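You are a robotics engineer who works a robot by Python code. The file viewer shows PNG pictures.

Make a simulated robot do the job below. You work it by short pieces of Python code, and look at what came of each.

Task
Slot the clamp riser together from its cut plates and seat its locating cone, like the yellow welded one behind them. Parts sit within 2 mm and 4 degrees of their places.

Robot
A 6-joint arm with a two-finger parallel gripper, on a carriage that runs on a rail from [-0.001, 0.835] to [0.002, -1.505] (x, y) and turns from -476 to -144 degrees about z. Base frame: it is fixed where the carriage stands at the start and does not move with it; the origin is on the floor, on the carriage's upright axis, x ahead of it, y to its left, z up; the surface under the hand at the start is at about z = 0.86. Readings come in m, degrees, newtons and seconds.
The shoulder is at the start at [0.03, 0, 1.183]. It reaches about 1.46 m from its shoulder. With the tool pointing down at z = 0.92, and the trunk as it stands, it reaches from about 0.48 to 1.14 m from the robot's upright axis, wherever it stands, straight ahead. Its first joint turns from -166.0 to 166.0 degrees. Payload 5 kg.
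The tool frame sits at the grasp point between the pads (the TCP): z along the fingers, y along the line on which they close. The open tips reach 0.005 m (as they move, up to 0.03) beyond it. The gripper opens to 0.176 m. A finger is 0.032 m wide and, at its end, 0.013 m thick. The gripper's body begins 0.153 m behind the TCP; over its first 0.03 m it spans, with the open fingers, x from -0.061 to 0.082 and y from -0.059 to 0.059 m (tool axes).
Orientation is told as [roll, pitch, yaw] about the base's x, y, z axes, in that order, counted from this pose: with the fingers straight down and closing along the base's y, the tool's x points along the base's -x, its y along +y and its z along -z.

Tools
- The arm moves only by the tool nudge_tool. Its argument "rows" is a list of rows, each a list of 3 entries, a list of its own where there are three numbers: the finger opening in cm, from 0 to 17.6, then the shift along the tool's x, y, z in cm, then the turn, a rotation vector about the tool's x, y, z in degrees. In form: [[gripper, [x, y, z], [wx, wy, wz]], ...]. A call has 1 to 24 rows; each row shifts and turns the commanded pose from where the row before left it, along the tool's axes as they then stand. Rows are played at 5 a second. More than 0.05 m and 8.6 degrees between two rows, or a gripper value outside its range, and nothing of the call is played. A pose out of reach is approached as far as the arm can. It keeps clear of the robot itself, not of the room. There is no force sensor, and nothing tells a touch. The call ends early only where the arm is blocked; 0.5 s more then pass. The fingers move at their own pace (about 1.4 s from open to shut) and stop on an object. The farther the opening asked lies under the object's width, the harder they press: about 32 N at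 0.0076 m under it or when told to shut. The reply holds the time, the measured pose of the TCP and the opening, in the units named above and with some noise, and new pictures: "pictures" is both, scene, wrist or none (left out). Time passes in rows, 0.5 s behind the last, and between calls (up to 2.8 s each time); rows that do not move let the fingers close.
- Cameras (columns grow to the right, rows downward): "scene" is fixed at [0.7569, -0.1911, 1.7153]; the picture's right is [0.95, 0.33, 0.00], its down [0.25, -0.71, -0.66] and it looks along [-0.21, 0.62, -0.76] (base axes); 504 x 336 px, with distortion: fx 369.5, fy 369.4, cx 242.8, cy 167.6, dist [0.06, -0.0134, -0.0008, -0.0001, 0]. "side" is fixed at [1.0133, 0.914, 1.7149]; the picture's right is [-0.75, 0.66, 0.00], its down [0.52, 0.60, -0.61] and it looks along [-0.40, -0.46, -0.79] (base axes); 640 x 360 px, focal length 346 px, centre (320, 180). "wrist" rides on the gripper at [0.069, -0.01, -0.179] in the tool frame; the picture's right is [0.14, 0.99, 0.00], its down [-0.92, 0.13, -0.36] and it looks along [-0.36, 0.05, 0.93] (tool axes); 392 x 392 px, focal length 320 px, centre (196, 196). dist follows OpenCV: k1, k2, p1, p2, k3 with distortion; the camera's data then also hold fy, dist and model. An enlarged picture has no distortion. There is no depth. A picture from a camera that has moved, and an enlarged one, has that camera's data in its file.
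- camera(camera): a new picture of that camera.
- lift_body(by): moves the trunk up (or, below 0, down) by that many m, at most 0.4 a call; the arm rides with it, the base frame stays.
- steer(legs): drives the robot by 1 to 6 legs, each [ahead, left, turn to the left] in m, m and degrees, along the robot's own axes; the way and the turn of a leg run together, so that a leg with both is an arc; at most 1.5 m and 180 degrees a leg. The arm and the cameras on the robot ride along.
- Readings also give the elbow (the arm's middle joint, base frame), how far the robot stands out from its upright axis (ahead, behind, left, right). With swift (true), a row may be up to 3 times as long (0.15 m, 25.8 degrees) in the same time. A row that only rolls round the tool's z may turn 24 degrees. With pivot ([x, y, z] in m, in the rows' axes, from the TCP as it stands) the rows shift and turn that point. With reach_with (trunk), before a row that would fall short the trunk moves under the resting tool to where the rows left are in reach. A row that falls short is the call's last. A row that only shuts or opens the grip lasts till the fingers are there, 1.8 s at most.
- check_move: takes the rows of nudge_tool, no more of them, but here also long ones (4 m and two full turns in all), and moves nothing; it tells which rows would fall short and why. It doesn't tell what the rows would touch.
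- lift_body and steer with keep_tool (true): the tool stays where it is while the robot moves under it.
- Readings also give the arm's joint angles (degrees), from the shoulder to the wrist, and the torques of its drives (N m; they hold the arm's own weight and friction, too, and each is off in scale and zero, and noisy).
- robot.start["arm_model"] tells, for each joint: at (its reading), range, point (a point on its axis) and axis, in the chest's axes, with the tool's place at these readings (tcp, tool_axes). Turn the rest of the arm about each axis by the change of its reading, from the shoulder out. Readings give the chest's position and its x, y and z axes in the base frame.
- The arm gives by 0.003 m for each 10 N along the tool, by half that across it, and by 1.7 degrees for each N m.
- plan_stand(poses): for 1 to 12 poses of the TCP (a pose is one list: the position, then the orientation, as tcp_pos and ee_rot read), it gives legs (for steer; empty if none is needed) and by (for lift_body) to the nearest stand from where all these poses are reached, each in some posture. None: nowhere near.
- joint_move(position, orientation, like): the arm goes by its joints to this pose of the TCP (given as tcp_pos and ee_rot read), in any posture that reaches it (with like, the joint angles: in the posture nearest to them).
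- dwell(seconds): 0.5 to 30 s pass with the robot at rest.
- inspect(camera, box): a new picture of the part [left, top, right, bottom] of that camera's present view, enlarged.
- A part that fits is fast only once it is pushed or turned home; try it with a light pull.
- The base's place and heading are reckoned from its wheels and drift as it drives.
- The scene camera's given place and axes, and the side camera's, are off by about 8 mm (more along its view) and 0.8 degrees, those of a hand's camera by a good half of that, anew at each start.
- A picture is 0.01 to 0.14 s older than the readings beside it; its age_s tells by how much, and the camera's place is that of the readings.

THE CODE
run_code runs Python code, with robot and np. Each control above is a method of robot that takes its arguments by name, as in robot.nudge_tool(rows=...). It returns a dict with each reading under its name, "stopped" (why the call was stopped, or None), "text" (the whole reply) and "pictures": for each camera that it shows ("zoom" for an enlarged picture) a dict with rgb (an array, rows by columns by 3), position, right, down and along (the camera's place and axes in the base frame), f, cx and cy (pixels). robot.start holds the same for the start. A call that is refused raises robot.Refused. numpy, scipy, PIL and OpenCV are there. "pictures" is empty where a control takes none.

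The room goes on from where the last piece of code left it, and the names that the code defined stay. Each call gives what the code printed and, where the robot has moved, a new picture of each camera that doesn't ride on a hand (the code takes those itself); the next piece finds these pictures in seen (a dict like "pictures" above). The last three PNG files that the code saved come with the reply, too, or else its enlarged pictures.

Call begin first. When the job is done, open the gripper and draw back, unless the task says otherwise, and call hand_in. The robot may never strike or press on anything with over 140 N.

Request:
begin()

```text
The code runs in /workdir/runs/start0.
clock: 0.0
tcp_pos: [0.6173, 0.438, 1.1217]
ee_rot: [0.0, 0.0, 0.0]
gripper_width: 0.1759
joint angles: [-36.7, 28.6, 0.0, 102.9, 0.0, 48.5, 36.7]
joint torques: [-0.23, -58.33, 5.49, -13.52, -0.07, 0.44, 0.72]
elbow: [0.3126, 0.2097, 1.7314]
trunk travel left (down, up): [-0.15, 0.2]
robot x, y, heading: [0.002, -0.0012, 0.1]
stands out: [0.689, 0.247, 1.066, 1.735]
chest position: [0.0, 0.0004, 1.1835]
chest axes: [[1.0, 0.0, 0.0], [0.0, 1.0, 0.0], [0.0, 0.0, 1.0]]
at 0 s; pictures: scene, side
```

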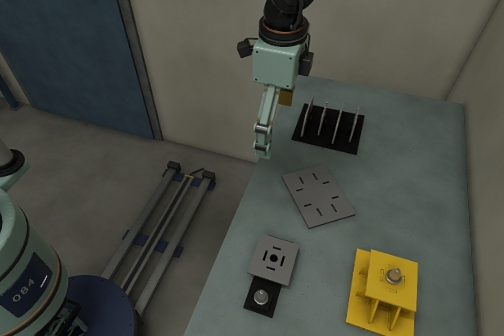

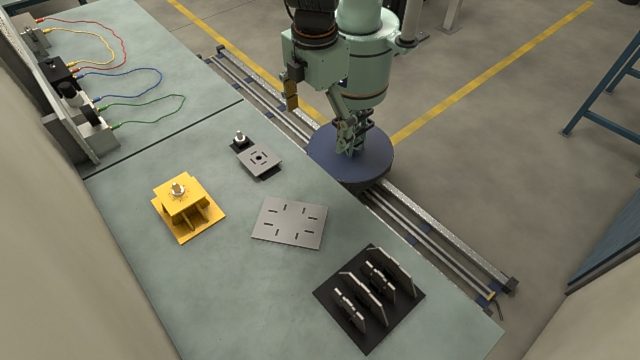

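```python
import numpy as np, json
from PIL import Image
print(robot.start.keys())
print(robot.start['arm_model'])
print(robot.start.get('text'))
for k,v in robot.start['pictures'].items():
    print(k,{a:b for a,b in v.items() if a!='rgb'})
def save(p,name):
    Image.fromarray(np.asarray(p['rgb']).astype(np.uint8)).save(name)
r=robot.inspect(camera='scene',box=[335,235,435,335]); z=r['pictures']['zoom']; print(z['rgb'].shape,{a:b for a,b in z.items() if a!='rgb'}); save(z,'a.png')
r=robot.inspect(camera='scene',box=[280,85,380,165]); save(r['pictures']['zoom'],'b.png')
r=robot.inspect(camera='scene',box=[225,225,325,325]); save(r['pictures']['zoom'],'c.png')
```

```text
dict_keys(['stopped', 'text', 'clock', 'tcp_pos', 'ee_rot', 'gripper_width', 'joint angles', 'joint torques', 'elbow', 'trunk travel left (down, up)', 'robot x, y, heading', 'stands out', 'chest position', 'chest axes', 'pictures', 'arm_model'])
{'at': [-36.73, 28.55, 0.0, 102.91, 0.0, 48.53, 36.73], 'range': [[-164.0, 164.0], [-84.0, 118.0], [0.0, 0.0], [2.0, 147.0], [-164.0, 164.0], [-115.0, 115.0], [-172.0, 172.0]], 'point': [[0.03, 0.0, -0.178], [0.03, 0.0, 0.0], [0.1047, 0.0557, 0.1712], [0.3105, 0.2094, 0.5491], [0.4248, 0.2947, 0.4831], [0.6169, 0.438, 0.2713], [0.6169, 0.438, 0.2013]], 'axis': [[0.0, 0.0, -1.0], [-0.5981, 0.8014, 0.0], [0.0, 0.0, 0.0], [-0.5981, 0.8014, 0.0], [0.6006, 0.4482, -0.6621], [-0.5981, 0.8014, 0.0], [0.0001, 0.0, -1.0]], 'slides': [False, False, False, False, False, False, False], 'tcp': [0.617, 0.438, -0.0617], 'tool_axes': [[-1.0, -0.0001, -0.0001], [-0.0001, 1.0, 0.0], [0.0001, 0.0, -1.0]]}
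clock: 0.0
tcp_pos: [0.6173, 0.438, 1.1217]
ee_rot: [0.0, 0.0, 0.0]
gripper_width: 0.1759
joint angles: [-36.7, 28.6, 0.0, 102.9, 0.0, 48.5, 36.7]
joint torques: [-0.23, -58.33, 5.49, -13.52, -0.07, 0.44, 0.72]
elbow: [0.3126, 0.2097, 1.7314]
trunk travel left (down, up): [-0.15, 0.2]
robot x, y, heading: [0.002, -0.0012, 0.1]
stands out: [0.689, 0.247, 1.066, 1.735]
chest position: [0.0, 0.0004, 1.1835]
chest axes: [[1.0, 0.0, 0.0], [0.0, 1.0, 0.0], [0.0, 0.0, 1.0]]
scene {'position': array([ 0.7569, -0.1911,  1.7153]), 'right': array([0.9452, 0.3264, 0.    ]), 'down': array([ 0.2467, -0.7142, -0.655 ]), 'along': array([-0.2138,  0.6191, -0.7556]), 'f': 369.5, 'cx': 242.8, 'cy': 167.6, 'fy': 369.4, 'dist': array([ 0.06  , -0.0134, -0.0008, -0.0001,  0.    ]), 'model': 'radial', 'age_s': 0.04}
wrist {'position': array([0.5492, 0.4286, 1.3003]), 'right': array([-1.372e-01,  9.906e-01, -7.000e-04]), 'down': array([0.9231, 0.128 , 0.3624]), 'along': array([ 0.359 ,  0.0491, -0.932 ]), 'f': 320.2, 'cx': 196.0, 'cy': 196.0, 'age_s': 0.034}
side {'position': array([1.0133, 0.914 , 1.7149]), 'right': array([-0.7542,  0.6566,  0.    ]), 'down': array([ 0.5189,  0.5961, -0.6127]), 'along': array([-0.4023, -0.4621, -0.7903]), 'f': 345.9, 'cx': 320.0, 'cy': 180.0, 'age_s': 0.038}
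(332, 504, 3) {'position': array([ 0.7569, -0.1911,  1.7153]), 'right': array([0.9452, 0.3264, 0.    ]), 'down': array([ 0.2467, -0.7142, -0.655 ]), 'along': array([-0.2138,  0.6191, -0.7556]), 'f': 1240.2, 'cx': -218.2, 'cy': -223.0, 'age_s': 0.04}
at 0 s; pictures: a.png, b.png, c.png
```

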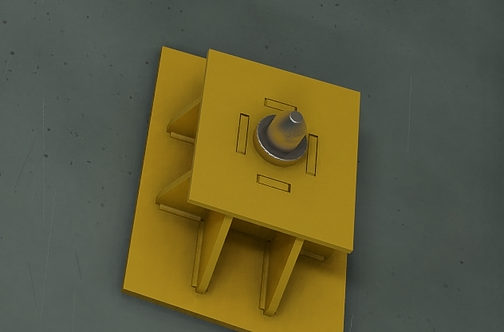

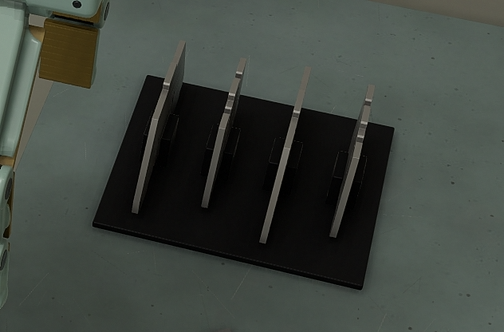

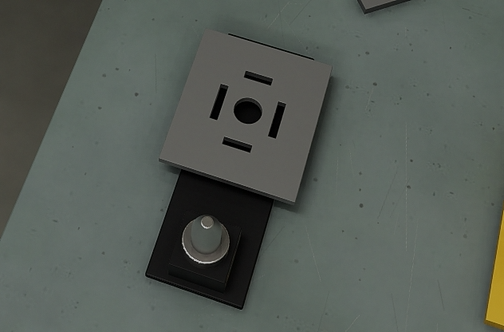

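```python
r=robot.inspect(camera='side',box=[305,235,435,360]); z=r['pictures']['zoom']; print(z['rgb'].shape); save(z,'a.png')
r=robot.inspect(camera='side',box=[140,160,240,250]); save(r['pictures']['zoom'],'b.png')
r=robot.inspect(camera='side',box=[215,120,335,260]); save(r['pictures']['zoom'],'c.png')
```

```text
(360, 640, 3)
at 0 s; pictures: a.png, b.png, c.png
```

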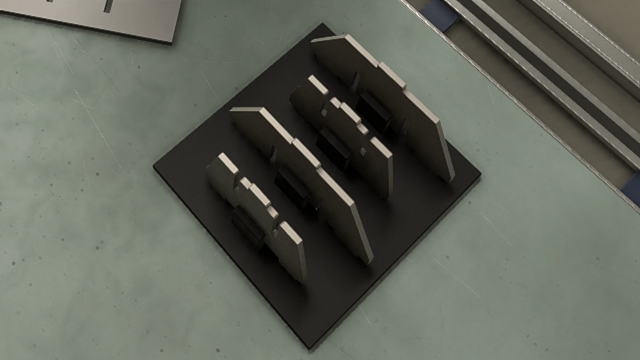

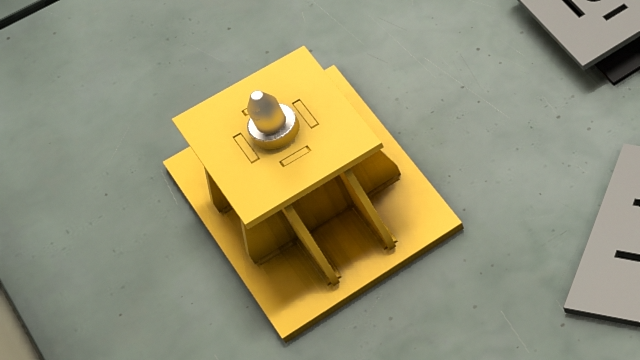

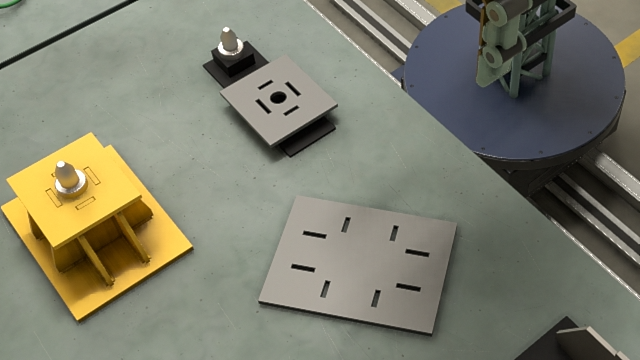

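```python
import cv2, pickle
from scipy.spatial.transform import Rotation as Rot
R0=np.diag([-1.,1.,-1.])
def R_from_rpy(rpy): return Rot.from_euler('xyz',rpy,degrees=True).as_matrix()@R0
def rpy_from_R(R): return Rot.from_matrix(R@R0.T).as_euler('xyz',degrees=True)
def ray(p,u,v):
    x=(u-p['cx'])/p['f']; y=(v-p['cy'])/p.get('fy',p['f'])
    if 'dist' in p:
        K=np.array([[p['f'],0,p['cx']],[0,p['fy'],p['cy']],[0,0,1]])
        x,y=cv2.undistortPoints(np.array([[[u,v]]],float),K,np.array(p['dist']))[0,0]
    d=p['right']*x+p['down']*y+p['along']
    return np.array(p['position']),d/np.linalg.norm(d)
def hit(p,u,v,z):
    o,d=ray(p,u,v); return o+d*(z-o[2])/d[2]
S=robot.start['pictures']['scene']; D=robot.start['pictures']['side']
for n,(u,v) in dict(b1=(282,175),b2=(323,164),b3=(355,213),b4=(309,227),top=(273,258),cone=(261,297),yel=(394,276),rack=(328,128)).items():
    print(n,hit(S,u,v,0.87).round(3))
for n,(u,v) in dict(b1=(266,196),b2=(328,206),b3=(319,250),b4=(251,237),top=(258,158),cone=(240,138),yel=(177,190),rack=(368,295)).items():
    print(n,hit(D,u,v,0.87).round(3))
r=robot.camera(camera='wrist'); print(r['text']); w=r['pictures']['wrist']; save(w,'a.png')
```

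```text
b1 [0.637 0.512 0.87 ]
b2 [0.744 0.595 0.87 ]
b3 [0.86  0.446 0.87 ]
b4 [0.752 0.362 0.87 ]
top [0.686 0.244 0.87 ]
cone [0.687 0.141 0.87 ]
yel [0.971 0.295 0.87 ]
rack [0.729 0.759 0.87 ]
b1 [0.744 0.36  0.87 ]
b2 [0.629 0.508 0.87 ]
b3 [0.741 0.597 0.87 ]
b4 [0.856 0.445 0.87 ]
top [0.676 0.219 0.87 ]
cone [0.67  0.104 0.87 ]
yel [0.934 0.165 0.87 ]
rack [0.729 0.767 0.87 ]
taken
at 0 s; pictures: a.png
```

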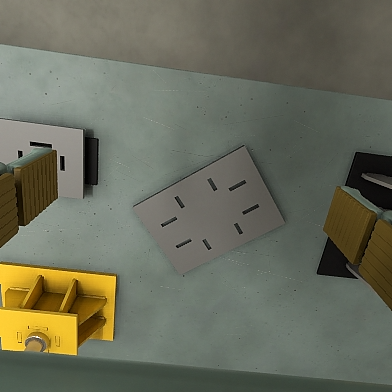

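```python
import time
for i in range(6):
    r=robot.dwell(seconds=0.5); print(r['tcp_pos'],r['ee_rot'],r['gripper_width'],r['joint angles'])
print(r['text'])
r=robot.camera(camera='wrist'); print(r.keys()); 
for i in range(4):
    w=robot.camera(camera='wrist')['pictures']['wrist']; print({a:b for a,b in w.items() if a!='rgb'})
z=robot.inspect(camera='wrist',box=[125,125,295,295])['pictures']['zoom']; print(z['rgb'].shape,{a:b for a,b in z.items() if a!='rgb'}); save(z,'a.png')
```

```text
[0.6174, 0.4381, 1.1217] [0.0, 0.0, 0.0] 0.1759 [-36.7, 28.6, 0.0, 102.9, 0.0, 48.5, 36.7]
[0.6174, 0.438, 1.1217] [0.0, 0.0, 0.0] 0.1759 [-36.7, 28.6, 0.0, 102.9, 0.0, 48.5, 36.7]
[0.6174, 0.438, 1.1217] [0.0, 0.0, 0.0] 0.1759 [-36.7, 28.6, 0.0, 102.9, 0.0, 48.5, 36.7]
[0.6173, 0.438, 1.1217] [0.0, 0.0, 0.0] 0.1759 [-36.7, 28.6, 0.0, 102.9, 0.0, 48.5, 36.7]
[0.6174, 0.438, 1.1217] [0.0, 0.0, 0.0] 0.1759 [-36.7, 28.6, 0.0, 102.9, 0.0, 48.5, 36.7]
[0.6174, 0.438, 1.1217] [0.0, 0.0, 0.0] 0.1759 [-36.7, 28.6, 0.0, 102.9, 0.0, 48.5, 36.7]
clock: 3.1
tcp_pos: [0.6174, 0.438, 1.1217]
ee_rot: [0.0, 0.0, 0.0]
gripper_width: 0.1759
joint angles: [-36.7, 28.6, 0.0, 102.9, 0.0, 48.5, 36.7]
joint torques: [-0.78, -59.05, 5.01, -12.35, 0.38, 0.46, 0.67]
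elbow: [0.3126, 0.2097, 1.7314]
trunk travel left (down, up): [-0.15, 0.2]
robot x, y, heading: [0.002, -0.0012, 0.1]
stands out: [0.689, 0.247, 1.066, 1.735]
chest position: [0.0, 0.0004, 1.1835]
chest axes: [[1.0, 0.0, 0.0], [0.0, 1.0, 0.0], [0.0, 0.0, 1.0]]
dict_keys(['stopped', 'text', 'taken', 'pictures'])
{'position': array([0.5492, 0.4286, 1.3003]), 'right': array([-1.372e-01,  9.906e-01, -7.000e-04]), 'down': array([0.9231, 0.1281, 0.3624]), 'along': array([ 0.359 ,  0.0491, -0.932 ]), 'f': 320.2, 'cx': 196.0, 'cy': 196.0, 'age_s': 0.04}
{'position': array([0.5492, 0.4286, 1.3003]), 'right': array([-1.372e-01,  9.906e-01, -7.000e-04]), 'down': array([0.9231, 0.1281, 0.3624]), 'along': array([ 0.359 ,  0.0491, -0.932 ]), 'f': 320.2, 'cx': 196.0, 'cy': 196.0, 'age_s': 0.04}
{'position': array([0.5492, 0.4286, 1.3003]), 'right': array([-1.372e-01,  9.906e-01, -7.000e-04]), 'down': array([0.9231, 0.1281, 0.3624]), 'along': array([ 0.359 ,  0.0491, -0.932 ]), 'f': 320.2, 'cx': 196.0, 'cy': 196.0, 'age_s': 0.04}
{'position': array([0.5492, 0.4286, 1.3003]), 'right': array([-1.372e-01,  9.906e-01, -7.000e-04]), 'down': array([0.9231, 0.1281, 0.3624]), 'along': array([ 0.359 ,  0.0491, -0.932 ]), 'f': 320.2, 'cx': 196.0, 'cy': 196.0, 'age_s': 0.04}
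(392, 392, 3) {'position': array([0.5492, 0.4286, 1.3003]), 'right': array([-1.372e-01,  9.906e-01, -7.000e-04]), 'down': array([0.9231, 0.1281, 0.3624]), 'along': array([ 0.359 ,  0.0491, -0.932 ]), 'f': 738.3, 'cx': 163.7, 'cy': 163.7, 'age_s': 0.04}
at 3 s; pictures: scene, side, a.png
```

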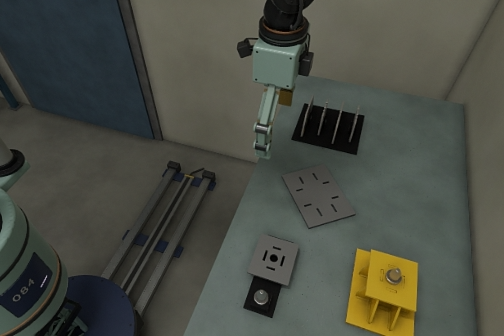

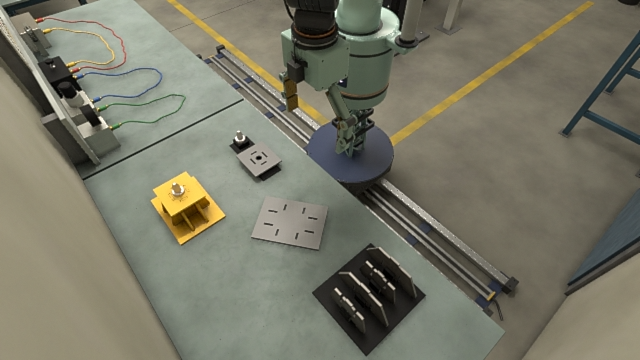

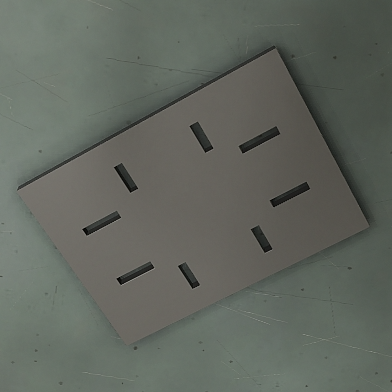

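```python
r=robot.steer(legs=[[0,0.4,0]],keep_tool=True); print(r['text'])
```

```text
clock: 11.7
tcp_pos: [0.6174, 0.4331, 1.1224]
ee_rot: [0.0, 0.0, -0.3]
gripper_width: 0.1759
joint angles: [-3.7, 18.6, 0.0, 121.1, 0.0, 40.3, 3.7]
joint torques: [0.42, -43.77, 5.61, -11.5, -0.01, 0.37, 0.66]
elbow: [0.2779, 0.4153, 1.7852]
trunk travel left (down, up): [-0.15, 0.2]
robot x, y, heading: [0.001, 0.3972, -0.2]
stands out: [0.678, 0.247, 0.666, 2.135]
chest position: [-0.0013, 0.4008, 1.1826]
chest axes: [[1.0, -0.0059, 0.0002], [0.0059, 1.0, -0.0001], [-0.0002, 0.0001, 1.0]]
at 12 s; pictures: scene, side
```

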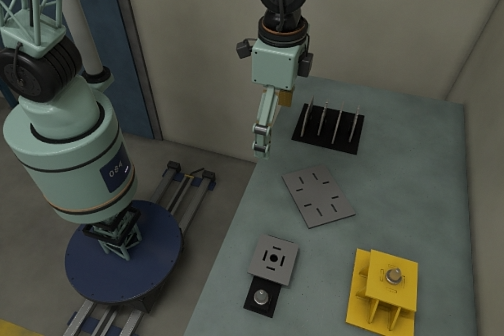

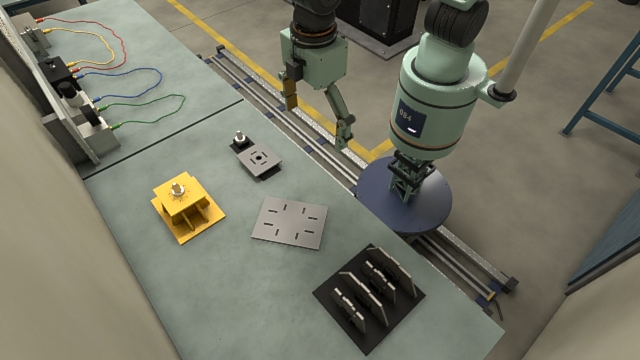

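```python
class St: pass
st=St()
def upd(r):
    st.r=r; st.p=np.array(r['tcp_pos'],float); st.R=R_from_rpy(r['ee_rot']); st.w=r['gripper_width']
    if r.get('stopped'): print('STOPPED:',r['stopped'])
    return r
upd(robot.dwell(seconds=0.5))
st.cp=st.p.copy(); st.cR=st.R.copy(); st.g=17.6
def mkrows(p0,Ra,p1,Rb,g,step=0.03,astep=6.0):
    rv=Rot.from_matrix(Ra.T@Rb).as_rotvec()
    n=int(max(1,np.ceil(np.linalg.norm(p1-p0)/step-1e-9),np.ceil(np.degrees(np.linalg.norm(rv))/astep-1e-9)))
    rows=[];R=Ra.copy()
    for i in range(n):
        d=R.T@((p1-p0)/n)
        rows.append([float(g),[float(x) for x in d*100],[float(x) for x in np.degrees(rv/n)]])
        R=R@Rot.from_rotvec(rv/n).as_matrix()
    return rows
def show():
    r=st.r
    print('t',r['clock'],'tcp',r['tcp_pos'],'rot',r['ee_rot'],'w',r['gripper_width'],'err mm',((st.p-st.cp)*1000).round(1),'aerr',np.degrees(Rot.from_matrix(st.R@st.cR.T).as_rotvec()).round(2),'q',r['joint angles'],'tq',r['joint torques'])
def go(p=None,R=None,g=None,step=0.03,astep=6.0,quiet=False):
    p=st.cp.copy() if p is None else np.array(p,float)
    if R is None: R=st.cR.copy()
    R=np.array(R,float)
    if R.shape==(3,): R=R_from_rpy(R)
    if g is not None: st.g=g
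    rows=mkrows(st.cp,st.cR,p,R,st.g,step,astep)
    ok=True
    for i in range(0,len(rows),24):
        r=upd(robot.nudge_tool(rows=rows[i:i+24]))
        if r.get('stopped'):
            ok=False; print(r['text']); break
    if ok: st.cp=p; st.cR=R
    else: st.cp=st.p.copy(); st.cR=st.R.copy()
    if not quiet: show()
    return ok
def mosaic(box=(0,0,392,392),tile=98,camera='wrist'):
    # stitched enlarged picture; returns picture dict
    l,t,rr,b=box
    W,H={'wrist':(392,392),'scene':(504,336),'side':(640,360)}[camera]
    assert camera=='wrist'
    nx=int(np.ceil((rr-l)/tile)); ny=int(np.ceil((b-t)/tile))
    l=int(min(max(l,0),W-nx*tile)); t=int(min(max(t,0),H-ny*tile))
    rows=[];first=None
    for j in range(ny):
        row=[]
        for i in range(nx):
            z=robot.inspect(camera=camera,box=[l+i*tile,t+j*tile,l+(i+1)*tile,t+(j+1)*tile])['pictures']['zoom']
            if first is None: first=z
            row.append(z['rgb'])
        rows.append(np.hstack(row))
    out=dict(first); out['rgb']=np.vstack(rows); out['tp']=st.p.copy(); out['tR']=st.R.copy()
    return out
go([0.62,0.46,1.08],[0,0,0])
t0=time.time(); m=mosaic(); print(time.time()-t0,m['rgb'].shape,{a:b for a,b in m.items() if a!='rgb'}); save(m,'a.png')
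```

```text
t 13.1 tcp [0.6204, 0.4613, 1.0808] rot [-0.3, 0.2, -0.3] w 0.1759 err mm [0.4 1.3 0.8] aerr [-0.3  0.2 -0.3] q [-6.4, 21.9, 0.0, 122.4, -0.4, 35.8, 6.7] tq [-3.27, -44.52, 3.99, -10.57, 0.14, 0.35, 0.85]
4.885020732879639 (1568, 1568, 3) {'position': array([0.5513, 0.4513, 1.2598]), 'right': array([-0.1335,  0.991 , -0.0039]), 'down': array([0.9244, 0.1259, 0.3599]), 'along': array([ 0.3572,  0.0445, -0.933 ]), 'f': 1280.7, 'cx': 784.0, 'cy': 784.0, 'age_s': 0.049, 'tp': array([0.6204, 0.4613, 1.0808]), 'tR': array([[-0.9999802 ,  0.00521762, -0.00351797],
       [ 0.00523593,  0.99997268, -0.00521762],
       [ 0.00349065, -0.00523593, -0.9999802 ]])}
at 13 s; pictures: scene, side, a.png
```

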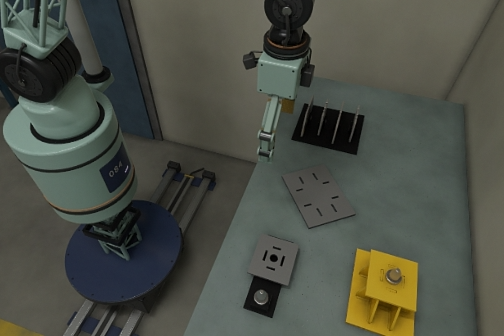

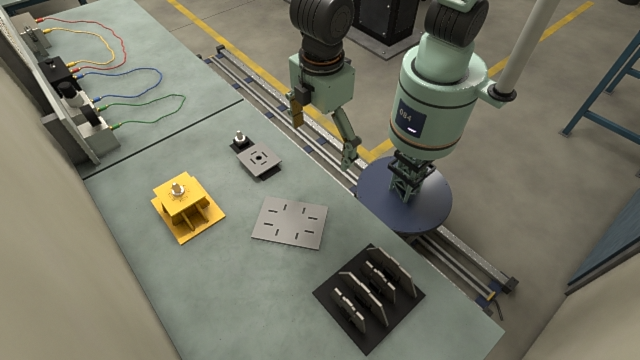

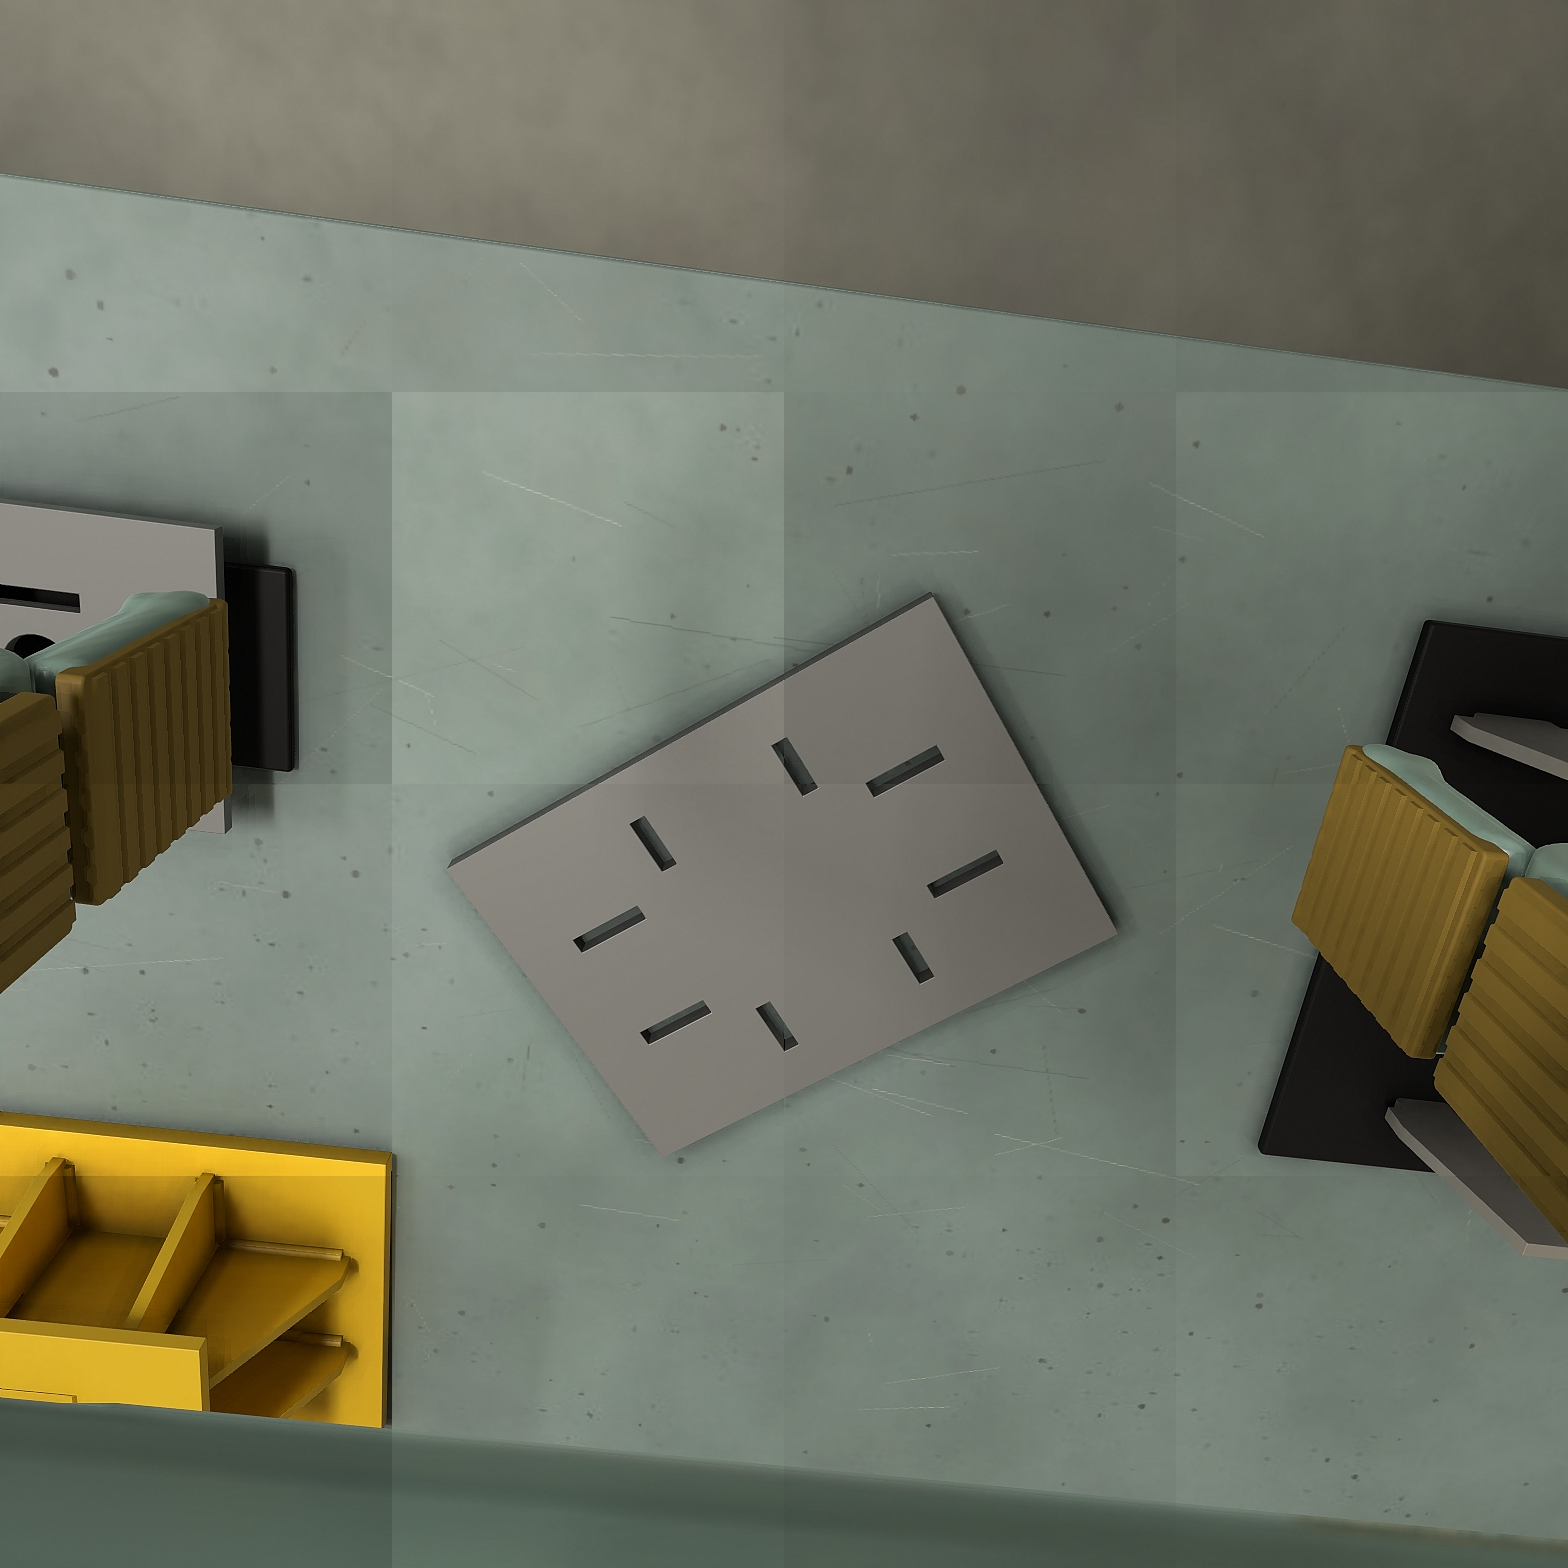

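```python
upd(robot.dwell(seconds=2)); show()
go(); 
for d in [[0,0,0.002],[0,0,0.002],[0,0,-0.002],[0,0,-0.002],[0,0.001,0],[0,0.001,0],[0,-0.001,0],[0,-0.001,0],[0,-0.001,0],[0.001,0,0],[0.001,0,0],[-0.001,0,0],[-0.001,0,0]]:
    go(st.cp+np.array(d))
```

```text
t 15.1 tcp [0.6208, 0.4616, 1.0809] rot [0.1, -0.1, -0.3] w 0.1759 err mm [0.8 1.6 0.9] aerr [ 0.1 -0.1 -0.3] q [-6.2, 21.8, 0.0, 122.5, 0.0, 35.6, 6.2] tq [-0.88, -47.75, 3.53, -11.02, 0.38, 0.39, 0.52]
t 15.3 tcp [0.6208, 0.4616, 1.0809] rot [0.1, -0.1, -0.3] w 0.1759 err mm [0.8 1.6 0.9] aerr [ 0.1 -0.1 -0.3] q [-6.2, 21.8, 0.0, 122.5, 0.0, 35.6, 6.2] tq [-1.07, -46.66, 4.12, -10.81, 0.12, 0.54, 0.59]
t 15.8 tcp [0.6203, 0.4605, 1.0821] rot [0.1, -0.1, -0.3] w 0.1759 err mm [0.3 0.5 0.1] aerr [ 0.1 -0.1 -0.3] q [-6.2, 21.7, 0.0, 122.5, 0.0, 35.8, 6.2] tq [-0.86, -46.4, 3.95, -10.21, 0.34, 0.21, 0.73]
t 16.3 tcp [0.6185, 0.4618, 1.0839] rot [0.1, -0.1, -0.3] w 0.1759 err mm [-1.5  1.8 -0.1] aerr [ 0.1 -0.1 -0.3] q [-6.3, 21.5, 0.0, 122.4, 0.0, 36.1, 6.4] tq [0.23, -46.49, 5.71, -10.83, -0.05, 0.24, 0.52]
t 16.8 tcp [0.6203, 0.4611, 1.0809] rot [0.1, -0.1, -0.3] w 0.1759 err mm [ 0.3  1.1 -1.1] aerr [ 0.1 -0.1 -0.3] q [-6.2, 21.7, 0.0, 122.4, 0.0, 35.8, 6.2] tq [-0.94, -47.99, 4.21, -10.17, 0.26, 0.45, 0.56]
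t 17.3 tcp [0.6201, 0.4602, 1.0792] rot [0.1, -0.1, -0.3] w 0.1759 err mm [ 0.1  0.2 -0.8] aerr [ 0.1 -0.1 -0.3] q [-6.2, 21.9, 0.0, 122.5, 0.0, 35.6, 6.2] tq [-0.51, -46.18, 4.79, -11.68, 0.33, 0.51, 0.83]
t 17.7 tcp [0.6203, 0.463, 1.0804] rot [0.1, -0.1, -0.3] w 0.1759 err mm [0.3 2.  0.4] aerr [ 0.1 -0.1 -0.3] q [-6.3, 21.8, 0.0, 122.6, 0.0, 35.6, 6.4] tq [0.09, -48.17, 4.22, -9.01, 0.01, 0.59, 0.41]
t 18.1 tcp [0.6188, 0.4631, 1.079] rot [0.1, -0.1, -0.3] w 0.1759 err mm [-1.2  1.1 -1. ] aerr [ 0.1 -0.1 -0.3] q [-6.4, 21.8, 0.0, 122.6, 0.0, 35.6, 6.5] tq [0.41, -47.96, 5.42, -11.47, 0.03, 0.33, 0.64]
t 18.6 tcp [0.6198, 0.4617, 1.0808] rot [0.1, -0.1, -0.3] w 0.1759 err mm [-0.2  0.7  0.8] aerr [ 0.1 -0.1 -0.3] q [-6.3, 21.8, 0.0, 122.6, 0.0, 35.6, 6.3] tq [0.7, -46.95, 4.93, -9.91, 0.01, 0.48, 0.68]
t 19.2 tcp [0.6192, 0.4616, 1.0791] rot [0.1, -0.1, -0.3] w 0.1759 err mm [-0.8  1.6 -0.9] aerr [ 0.1 -0.1 -0.3] q [-6.2, 21.8, 0.0, 122.7, 0.0, 35.5, 6.2] tq [-1.15, -47.18, 4.93, -9.66, 0.35, 0.26, 0.89]
t 19.4 tcp [0.6192, 0.4617, 1.0791] rot [0.1, -0.1, -0.3] w 0.1759 err mm [-0.8  2.7 -0.9] aerr [ 0.1 -0.1 -0.3] q [-6.2, 21.8, 0.0, 122.7, 0.0, 35.5, 6.2] tq [-1.8, -44.61, 5.46, -11.47, 0.18, 0.35, 0.74]
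t 19.9 tcp [0.621, 0.4599, 1.0798] rot [0.1, -0.1, -0.3] w 0.1759 err mm [ 0.   0.9 -0.2] aerr [ 0.1 -0.1 -0.3] q [-6.1, 21.9, 0.0, 122.5, 0.0, 35.6, 6.1] tq [-0.27, -46.25, 4.05, -10.15, 0.31, 0.55, 0.69]
t 20.5 tcp [0.622, 0.4613, 1.0789] rot [0.1, -0.1, -0.3] w 0.1759 err mm [ 0.   2.3 -1.1] aerr [ 0.1 -0.1 -0.3] q [-6.2, 22.0, 0.0, 122.4, 0.0, 35.6, 6.2] tq [-0.93, -47.83, 4.99, -10.76, -0.05, 0.3, 0.62]
t 20.9 tcp [0.6208, 0.4607, 1.0786] rot [0.1, -0.1, -0.3] w 0.1759 err mm [-0.2  1.7 -1.4] aerr [ 0.1 -0.1 -0.3] q [-6.2, 21.9, 0.0, 122.6, 0.0, 35.5, 6.1] tq [0.1, -47.9, 3.75, -10.17, 0.34, 0.4, 0.7]
t 21.5 tcp [0.6189, 0.4617, 1.0792] rot [0.1, -0.1, -0.3] w 0.1759 err mm [-1.1  2.7 -0.8] aerr [ 0.1 -0.1 -0.3] q [-6.2, 21.9, 0.0, 122.7, 0.0, 35.4, 6.2] tq [-1.9, -45.75, 4.07, -9.62, 0.0, 0.34, 0.85]
at 21 s; pictures: scene, side
```

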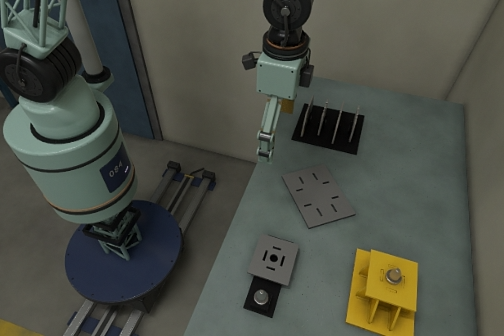

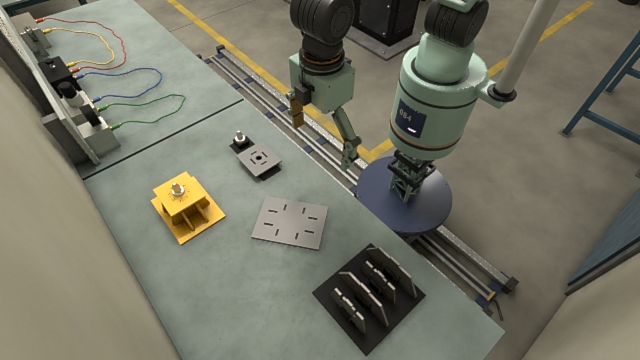

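```python
def brief(tag=''):
    print(tag,'t',st.r['clock'],'err',((st.p-st.cp)*1000).round(1),'rot',st.r['ee_rot'],'q',st.r['joint angles'])
upd(robot.dwell(seconds=1)); brief('dwell')
for d in [[0,0,0.0001]]*4+[[0,0,0.0003]]*4+[[0,0,0.001]]*3+[[0,0,-0.001]]*3:
    go(st.cp+np.array(d),quiet=True); brief(str(d))
    upd(robot.dwell(seconds=1)); brief('   dwell')
print(st.r['text'])
```

```text
dwell t 22.5 err [-0.9  2.7 -0.8] rot [0.1, -0.1, -0.3] q [-6.2, 21.9, 0.0, 122.7, 0.0, 35.4, 6.2]
[0, 0, 0.0001] t 22.7 err [-0.9  2.7 -0.9] rot [0.1, -0.1, -0.3] q [-6.2, 21.9, 0.0, 122.7, 0.0, 35.4, 6.2]
   dwell t 23.7 err [-0.9  2.7 -0.9] rot [0.1, -0.1, -0.3] q [-6.2, 21.9, 0.0, 122.7, 0.0, 35.4, 6.2]
[0, 0, 0.0001] t 24.3 err [-1.1  1.7 -1.1] rot [0.1, -0.1, -0.3] q [-6.2, 21.8, 0.0, 122.7, 0.0, 35.5, 6.2]
   dwell t 25.3 err [-1.   1.7 -1.2] rot [0.1, -0.1, -0.3] q [-6.2, 21.8, 0.0, 122.7, 0.0, 35.6, 6.2]
[0, 0, 0.0001] t 25.5 err [-1.   1.7 -1.3] rot [0.1, -0.1, -0.3] q [-6.2, 21.8, 0.0, 122.7, 0.0, 35.6, 6.2]
   dwell t 26.5 err [-1.   1.7 -1.3] rot [0.1, -0.1, -0.3] q [-6.2, 21.8, 0.0, 122.7, 0.0, 35.5, 6.2]
[0, 0, 0.0001] t 26.8 err [-1.   1.7 -1.4] rot [0.1, -0.1, -0.3] q [-6.2, 21.8, 0.0, 122.7, 0.0, 35.5, 6.2]
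   dwell t 27.8 err [-1.   1.7 -1.4] rot [0.1, -0.1, -0.3] q [-6.2, 21.8, 0.0, 122.7, 0.0, 35.6, 6.2]
[0, 0, 0.0003] t 28.1 err [-1.   1.7 -1.7] rot [0.1, -0.1, -0.3] q [-6.2, 21.8, 0.0, 122.7, 0.0, 35.6, 6.2]
   dwell t 29.1 err [-1.   1.7 -1.7] rot [0.1, -0.1, -0.3] q [-6.2, 21.8, 0.0, 122.7, 0.0, 35.6, 6.2]
[0, 0, 0.0003] t 29.4 err [-1.   1.7 -2. ] rot [0.1, -0.1, -0.3] q [-6.2, 21.8, 0.0, 122.7, 0.0, 35.6, 6.2]
   dwell t 30.4 err [-1.   1.7 -2. ] rot [0.1, -0.1, -0.3] q [-6.2, 21.8, 0.0, 122.7, 0.0, 35.6, 6.2]
[0, 0, 0.0003] t 30.9 err [-0.4  2.4  0.1] rot [0.1, -0.1, -0.3] q [-6.2, 21.7, 0.0, 122.6, 0.0, 35.7, 6.2]
   dwell t 31.9 err [-0.3  2.4  0. ] rot [0.1, -0.1, -0.3] q [-6.2, 21.7, 0.0, 122.6, 0.0, 35.7, 6.2]
[0, 0, 0.0003] t 32.1 err [-0.3  2.4 -0.3] rot [0.1, -0.1, -0.3] q [-6.2, 21.7, 0.0, 122.6, 0.0, 35.7, 6.2]
   dwell t 33.1 err [-0.3  2.4 -0.3] rot [0.1, -0.1, -0.3] q [-6.2, 21.7, 0.0, 122.6, 0.0, 35.7, 6.2]
[0, 0, 0.001] t 33.8 err [-0.3  0.4  0.2] rot [0.1, -0.1, -0.3] q [-6.1, 21.6, 0.0, 122.5, 0.0, 35.8, 6.1]
   dwell t 34.8 err [-0.2  0.4  0.2] rot [0.1, -0.1, -0.3] q [-6.1, 21.6, 0.0, 122.5, 0.0, 35.8, 6.1]
[0, 0, 0.001] t 35.3 err [ 0.   0.9 -0.5] rot [0.1, -0.1, -0.3] q [-6.1, 21.6, 0.0, 122.5, 0.0, 35.9, 6.1]
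   dwell t 36.3 err [ 0.2  0.9 -0.6] rot [0.1, -0.1, -0.3] q [-6.1, 21.6, 0.0, 122.5, 0.0, 35.9, 6.1]
[0, 0, 0.001] t 36.8 err [-1.1  1.6 -0.5] rot [0.1, -0.1, -0.3] q [-6.1, 21.5, 0.0, 122.4, 0.0, 36.1, 6.1]
   dwell t 37.8 err [-0.9  1.6 -0.7] rot [0.1, -0.1, -0.3] q [-6.1, 21.5, 0.0, 122.4, 0.0, 36.0, 6.1]
[0, 0, -0.001] t 38.3 err [ 0.2  0.4 -0.7] rot [0.1, -0.1, -0.3] q [-6.1, 21.6, 0.0, 122.5, 0.0, 35.9, 6.1]
   dwell t 39.3 err [ 0.   0.4 -0.6] rot [0.1, -0.1, -0.3] q [-6.1, 21.6, 0.0, 122.5, 0.0, 35.9, 6.1]
[0, 0, -0.001] t 39.8 err [ 0.1  0.4 -0.6] rot [0.1, -0.1, -0.3] q [-6.1, 21.7, 0.0, 122.5, 0.0, 35.8, 6.1]
   dwell t 40.8 err [-0.1  0.4 -0.5] rot [0.1, -0.1, -0.3] q [-6.1, 21.7, 0.0, 122.5, 0.0, 35.8, 6.1]
[0, 0, -0.001] t 41.3 err [-0.4  1.2 -0.8] rot [0.1, -0.1, -0.3] q [-6.1, 21.7, 0.0, 122.6, 0.0, 35.7, 6.1]
   dwell t 42.3 err [-0.5  1.2 -0.7] rot [0.1, -0.1, -0.3] q [-6.1, 21.7, 0.0, 122.6, 0.0, 35.7, 6.1]
clock: 42.3
tcp_pos: [0.6195, 0.4602, 1.0809]
ee_rot: [0.1, -0.1, -0.3]
gripper_width: 0.1759
joint angles: [-6.1, 21.7, 0.0, 122.6, 0.0, 35.7, 6.1]
joint torques: [-2.25, -46.8, 4.13, -10.67, 0.38, 0.24, 0.91]
elbow: [0.309, 0.4264, 1.77]
trunk travel left (down, up): [-0.15, 0.2]
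robot x, y, heading: [0.0009, 0.3973, -0.2]
stands out: [0.681, 0.247, 0.666, 2.135]
chest position: [-0.0012, 0.4008, 1.1826]
chest axes: [[1.0, -0.0059, 0.0], [0.0059, 1.0, 0.0], [0.0, 0.0, 1.0]]
at 42 s; pictures: scene, side
```

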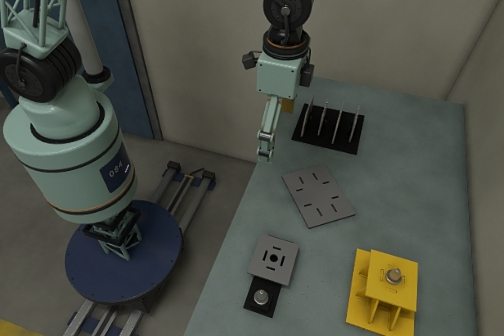

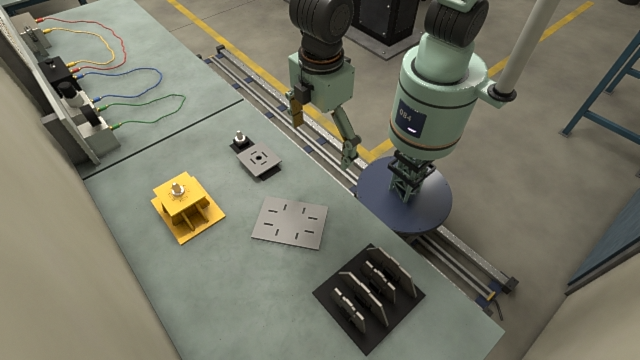

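```python
for by in [0.002,0.005,-0.005,-0.002,0.001,-0.001,0.0005,0.02,-0.02]:
    p0=st.p.copy(); r=upd(robot.lift_body(by=by)); print(by,'t',r['clock'],((st.p-p0)*1000).round(1),r['ee_rot'],r['joint angles'],r['chest position'])
    upd(robot.dwell(seconds=1)); print('     ',((st.p-p0)*1000).round(1))
print(r['text'])
```

```text
0.002 t 42.8 [-0.1 -1.2  1.6] [0.1, -0.1, -0.3] [-6.1, 21.6, 0.0, 122.5, 0.0, 35.9, 6.1] [-0.0013, 0.4008, 1.1826]
      [ 0.  -1.2  1.3]
0.005 t 44.6 [ 0.  -0.2  6.2] [0.1, -0.1, -0.3] [-6.1, 21.5, 0.0, 122.5, 0.0, 36.0, 6.1] [-0.0003, 0.4003, 1.1871]
      [ 0.1 -0.2  6.2]
-0.005 t 46.2 [ 0.1  1.1 -5.3] [0.1, -0.1, -0.3] [-6.1, 21.9, 0.0, 122.7, 0.0, 35.5, 6.1] [-0.0003, 0.4003, 1.1871]
      [ 0.2  1.1 -5.5]
-0.002 t 47.9 [ 0.3 -0.5 -0.9] [0.1, -0.1, -0.3] [-6.1, 21.8, 0.0, 122.6, 0.0, 35.6, 6.1] [-0.0, 0.4009, 1.1835]
      [ 0.4 -0.5 -1.2]
0.001 t 49.4 [-0.5  0.3  0.4] [0.1, -0.1, -0.3] [-6.1, 21.7, 0.0, 122.6, 0.0, 35.7, 6.1] [-0.0, 0.4009, 1.1836]
      [-0.3  0.3  0.2]
-0.001 t 51.0 [ 0.8 -1.2 -0.8] [0.1, -0.1, -0.3] [-6.1, 21.8, 0.0, 122.6, 0.0, 35.6, 6.1] [0.0002, 0.4009, 1.1835]
      [ 0.7 -1.2 -0.6]
0.0005 t 52.6 [-1.2  0.7  0.5] [0.1, -0.1, -0.3] [-6.1, 21.7, 0.0, 122.5, 0.0, 35.7, 6.1] [-0.0, 0.4009, 1.1836]
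      [-1.1  0.7  0.3]
0.02 t 54.5 [ 0.6  0.8 19. ] [0.1, -0.1, -0.3] [-6.1, 21.6, 0.0, 122.5, 0.0, 36.0, 6.1] [-0.0, 0.4004, 1.2004]
      [ 0.7  0.7 19.4]
-0.02 t 56.5 [  0.5   0.6 -18.5] [0.1, -0.1, -0.3] [-6.1, 21.8, 0.0, 122.6, 0.0, 35.6, 6.1] [-0.0008, 0.3994, 1.1857]
      [  0.3   0.6 -18.6]
clock: 56.5
tcp_pos: [0.6207, 0.4605, 1.0825]
ee_rot: [0.1, -0.1, -0.3]
gripper_width: 0.1759
joint angles: [-6.1, 21.8, 0.0, 122.6, 0.0, 35.6, 6.1]
joint torques: [-1.71, -45.61, 5.5, -10.14, 0.14, 0.18, 0.77]
elbow: [0.3142, 0.4275, 1.7703]
trunk travel left (down, up): [-0.151, 0.199]
robot x, y, heading: [0.0009, 0.3973, -0.2]
stands out: [0.682, 0.247, 0.666, 2.135]
chest position: [-0.0008, 0.3994, 1.1857]
chest axes: [[1.0, -0.0059, -0.0001], [0.0059, 1.0, 0.0], [0.0001, 0.0, 1.0]]
at 57 s; pictures: scene, side
```

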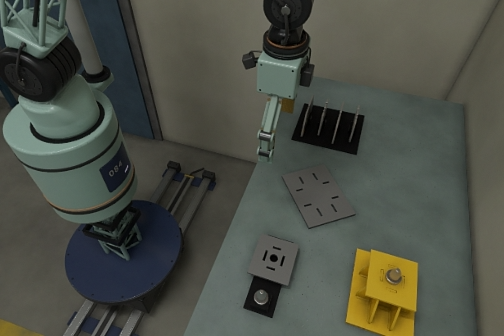

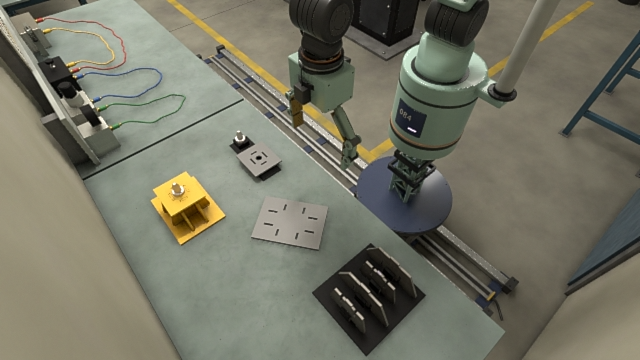

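```python
w0=robot.start['pictures']['wrist']
def camR(p): 
    M=np.column_stack([p['right'],p['down'],p['along']]); U,s,Vt=np.linalg.svd(M); return U@Vt
Rm=R0.T@camR(w0); tm=R0.T@(w0['position']-np.array(robot.start['tcp_pos']))
print(Rm,tm)
def toolR(yaw,pitch=0,roll=0):
    # yaw about base z; pitch about tool y, roll about tool x
    return Rot.from_euler('z',yaw,degrees=True).as_matrix()@R0@Rot.from_euler('y',pitch,degrees=True).as_matrix()@Rot.from_euler('x',roll,degrees=True).as_matrix()
def lookpose(target,yaw,pitch=0,roll=0,dist=0.38):
    R=toolR(yaw,pitch,roll); ax=R@Rm[:,2]
    c=np.array(target)-ax*dist
    return c-R@tm,R
def snap(box=(0,0,392,392),tile=98,wait=1.0):
    if wait: upd(robot.dwell(seconds=wait))
    return mosaic(box,tile)
B0=np.array([0.745,0.478,0.865])
views={}
for name,a in dict(v0=(0,0,0,0.38),v1=(38,0,0,0.36),v2=(38,20,0,0.38),v3=(-52,0,0,0.36),v4=(-52,-15,0,0.40),v5=(0,0,22,0.40),v6=(0,0,-22,0.40)).items():
    p,R=lookpose(B0,*a); print(name,p.round(3),(R@Rm[:,2]).round(2))
```

```text
[[ 1.37149725e-01 -9.23184762e-01 -3.59054102e-01]
 [ 9.90550106e-01  1.28065339e-01  4.90892733e-02]
 [ 6.63916040e-04 -3.62393659e-01  9.32024890e-01]] [ 0.0681 -0.0094 -0.1786]
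v0 [0.677 0.469 1.041] [ 0.36  0.05 -0.93]
v1 [0.702 0.434 1.022] [ 0.25  0.26 -0.93]
v2 [0.747 0.468 1.053] [-0.02  0.05 -1.  ]
v3 [0.701 0.521 1.022] [ 0.26 -0.25 -0.93]
v4 [0.661 0.569 1.033] [ 0.4  -0.43 -0.81]
v5 [0.669 0.541 1.049] [ 0.36 -0.3  -0.88]
v6 [0.669 0.396 1.041] [ 0.36  0.39 -0.85]
at 57 s; pictures: none, as the robot has not moved
```

```python
st.cp=st.p.copy(); st.cR=st.R.copy()
for name,a in dict(v0=(0,0,0,0.38),v5=(0,0,22,0.40),v6=(0,0,-22,0.40),v3=(-52,0,0,0.36),v4=(-52,-15,0,0.40),v1=(38,0,0,0.36),v2=(38,20,0,0.38),v7=(110,5,0,0.39)).items():
    p,R=lookpose(B0,*a)
    if not go(p,R): break
    views[name]=snap(); show()
    v=views[name]; print('   mount t',(v['tR'].T@(v['position']-v['tp'])).round(4),'rot diff',np.degrees(Rot.from_matrix(v['tR']@Rm@camR(v).T).as_rotvec()).round(2))
pickle.dump(views,open('views.pkl','wb'))
th=[cv2.resize(v['rgb'],(392,392),interpolation=cv2.INTER_AREA) for v in views.values()]
Image.fromarray(np.vstack([np.hstack(th[:4]),np.hstack(th[4:8])])).save('a.png')
```

```text
t 58.5 tcp [0.6748, 0.4679, 1.0397] rot [0.1, 0.5, 0.2] w 0.1759 err mm [-1.9 -0.8 -0.9] aerr [0.1 0.5 0.2] q [-6.3, 28.5, 0.0, 117.0, 0.0, 35.1, 5.8] tq [0.17, -53.77, 5.16, -10.44, 0.05, 0.66, 0.83]
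t 59.5 tcp [0.6746, 0.468, 1.04] rot [0.0, 0.0, 0.2] w 0.1759 err mm [-2.1 -0.7 -0.6] aerr [0.  0.  0.2] q [-6.4, 28.3, 0.0, 117.4, 0.0, 34.3, 5.9] tq [0.4, -54.24, 7.37, -10.5, 0.1, 0.53, 0.64]
   mount t [ 0.0688 -0.0103 -0.1792] rot diff [-0.1  -0.   -0.03]
t 60.7 tcp [0.67, 0.5409, 1.047] rot [-22.4, 0.2, 0.1] w 0.1759 err mm [ 0.5 -0.4 -1.9] aerr [-0.4  0.2  0.1] q [-23.1, 32.0, 0.0, 112.3, -28.0, 48.4, 43.8] tq [-1.99, -59.46, 5.36, -8.48, -0.41, 0.9, 0.55]
t 61.7 tcp [0.668, 0.5414, 1.0477] rot [-22.1, 0.2, 0.2] w 0.1759 err mm [-1.5  0.1 -1.2] aerr [-0.1  0.2  0.2] q [-23.0, 32.0, 0.0, 112.3, -27.7, 48.2, 43.3] tq [-1.09, -57.46, 4.99, -10.28, -0.46, 1.02, 0.57]
   mount t [ 0.0687 -0.0101 -0.1793] rot diff [-0.06 -0.14  0.01]
t 63.7 tcp [0.6689, 0.3958, 1.0408] rot [22.4, 0.2, 0.3] w 0.1759 err mm [-0.6  0.  -0.4] aerr [0.4 0.2 0.3] q [11.3, 30.3, 0.0, 117.6, 33.6, 42.2, -38.9] tq [0.98, -56.73, 4.55, -10.8, 1.04, 0.85, 0.67]
t 64.7 tcp [0.6688, 0.3959, 1.0409] rot [21.9, 0.1, 0.3] w 0.1759 err mm [-0.7  0.1 -0.3] aerr [-0.1  0.1  0.3] q [11.0, 30.2, 0.0, 117.7, 33.1, 41.9, -38.4] tq [0.69, -54.46, 4.82, -10.04, 0.75, 0.94, 0.79]
   mount t [ 0.0676 -0.0113 -0.1792] rot diff [-0.07 -0.   -0.07]
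t 67.1 tcp [0.7004, 0.5201, 1.021] rot [-0.2, -0.2, -52.0] w 0.1757 err mm [-0.4 -1.  -0.9] aerr [-0.28  0.03 -0.  ] q [-10.7, 31.5, 0.0, 113.8, -0.6, 34.8, 62.8] tq [-0.33, -60.54, 4.47, -10.19, 0.2, 0.55, 0.68]
t 68.1 tcp [0.7001, 0.5197, 1.0213] rot [0.0, -0.3, -51.7] w 0.1759 err mm [-0.7 -1.4 -0.6] aerr [-0.24 -0.19  0.3 ] q [-10.6, 31.4, 0.0, 114.0, -0.4, 34.4, 62.3] tq [-1.1, -56.91, 5.11, -10.9, 0.21, 0.52, 0.64]
   mount t [ 0.0681 -0.0085 -0.1793] rot diff [-0.09  0.02 -0.03]
t 69.1 tcp [0.6588, 0.5668, 1.0315] rot [-0.1, -15.2, -52.0] w 0.1759 err mm [-2.3 -2.  -1.5] aerr [-0.22 -0.05 -0.03] q [-22.7, 28.1, 0.0, 121.5, -30.6, 29.8, 100.9] tq [-0.87, -53.05, 4.36, -10.03, -0.6, 0.58, 0.79]
t 70.1 tcp [0.6588, 0.5669, 1.0314] rot [0.0, -15.1, -51.8] w 0.1759 err mm [-2.3 -1.9 -1.6] aerr [-0.08 -0.06  0.2 ] q [-22.6, 28.2, 0.0, 121.4, -30.4, 29.8, 100.6] tq [-0.07, -53.31, 4.15, -9.82, -0.62, 0.66, 0.7]
   mount t [ 0.0697 -0.0083 -0.1797] rot diff [ 0.08 -0.01  0.01]
t 73.6 tcp [0.7009, 0.4338, 1.0223] rot [0.4, -0.2, 38.4] w 0.1759 err mm [-1.  -0.   0.4] aerr [0.44 0.09 0.4 ] q [-3.0, 30.9, 0.0, 115.1, 0.7, 34.2, -36.4] tq [-0.7, -58.86, 3.65, -10.31, 0.14, 0.54, 0.94]
t 74.6 tcp [0.7009, 0.4341, 1.0223] rot [0.0, 0.0, 38.5] w 0.1759 err mm [-1.   0.3  0.4] aerr [0.  0.  0.5] q [-3.2, 30.9, 0.0, 115.2, -0.1, 33.9, -35.4] tq [-2.38, -56.14, 6.05, -9.6, 0.22, 0.5, 0.6]
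   mount t [ 0.0695 -0.0088 -0.1775] rot diff [ 0.08 -0.02  0.07]
t 75.8 tcp [0.7461, 0.4678, 1.0519] rot [0.0, 20.0, 38.2] w 0.1759 err mm [-1.3 -0.3 -1.5] aerr [-0.   0.   0.2] q [-10.1, 39.4, 0.0, 94.3, -10.4, 64.5, -22.4] tq [-0.37, -67.05, 4.8, -12.42, -0.11, 1.24, 0.73]
t 76.8 tcp [0.7456, 0.4686, 1.0539] rot [-0.1, 20.0, 38.2] w 0.1759 err mm [-1.8  0.5  0.5] aerr [-0.07 -0.06  0.23] q [-10.1, 39.3, 0.0, 94.3, -10.4, 64.4, -22.4] tq [-1.3, -67.91, 5.12, -11.71, -0.28, 1.09, 0.56]
   mount t [ 0.0682 -0.0102 -0.178 ] rot diff [-0.18 -0.07 -0.09]
t 79.9 tcp [0.7708, 0.4289, 1.0542] rot [-0.1, 5.2, 110.2] w 0.1759 err mm [-2.4 -0.2 -1.3] aerr [-0.15 -0.16  0.21] q [-4.8, 32.6, 0.0, 105.8, -7.7, 40.5, -99.9] tq [-1.76, -60.85, 5.31, -11.5, -0.2, 0.34, 0.7]
t 80.9 tcp [0.7712, 0.4291, 1.0541] rot [0.0, 5.2, 110.1] w 0.1759 err mm [-2.  -0.  -1.4] aerr [-0.19 -0.07  0.1 ] q [-4.8, 32.6, 0.0, 105.7, -7.7, 40.5, -99.8] tq [1.06, -61.71, 5.52, -12.82, 0.0, 0.33, 0.84]
   mount t [ 0.0701 -0.0116 -0.1789] rot diff [ 0.05 -0.03 -0.08]
at 81 s; pictures: scene, side, a.png
```

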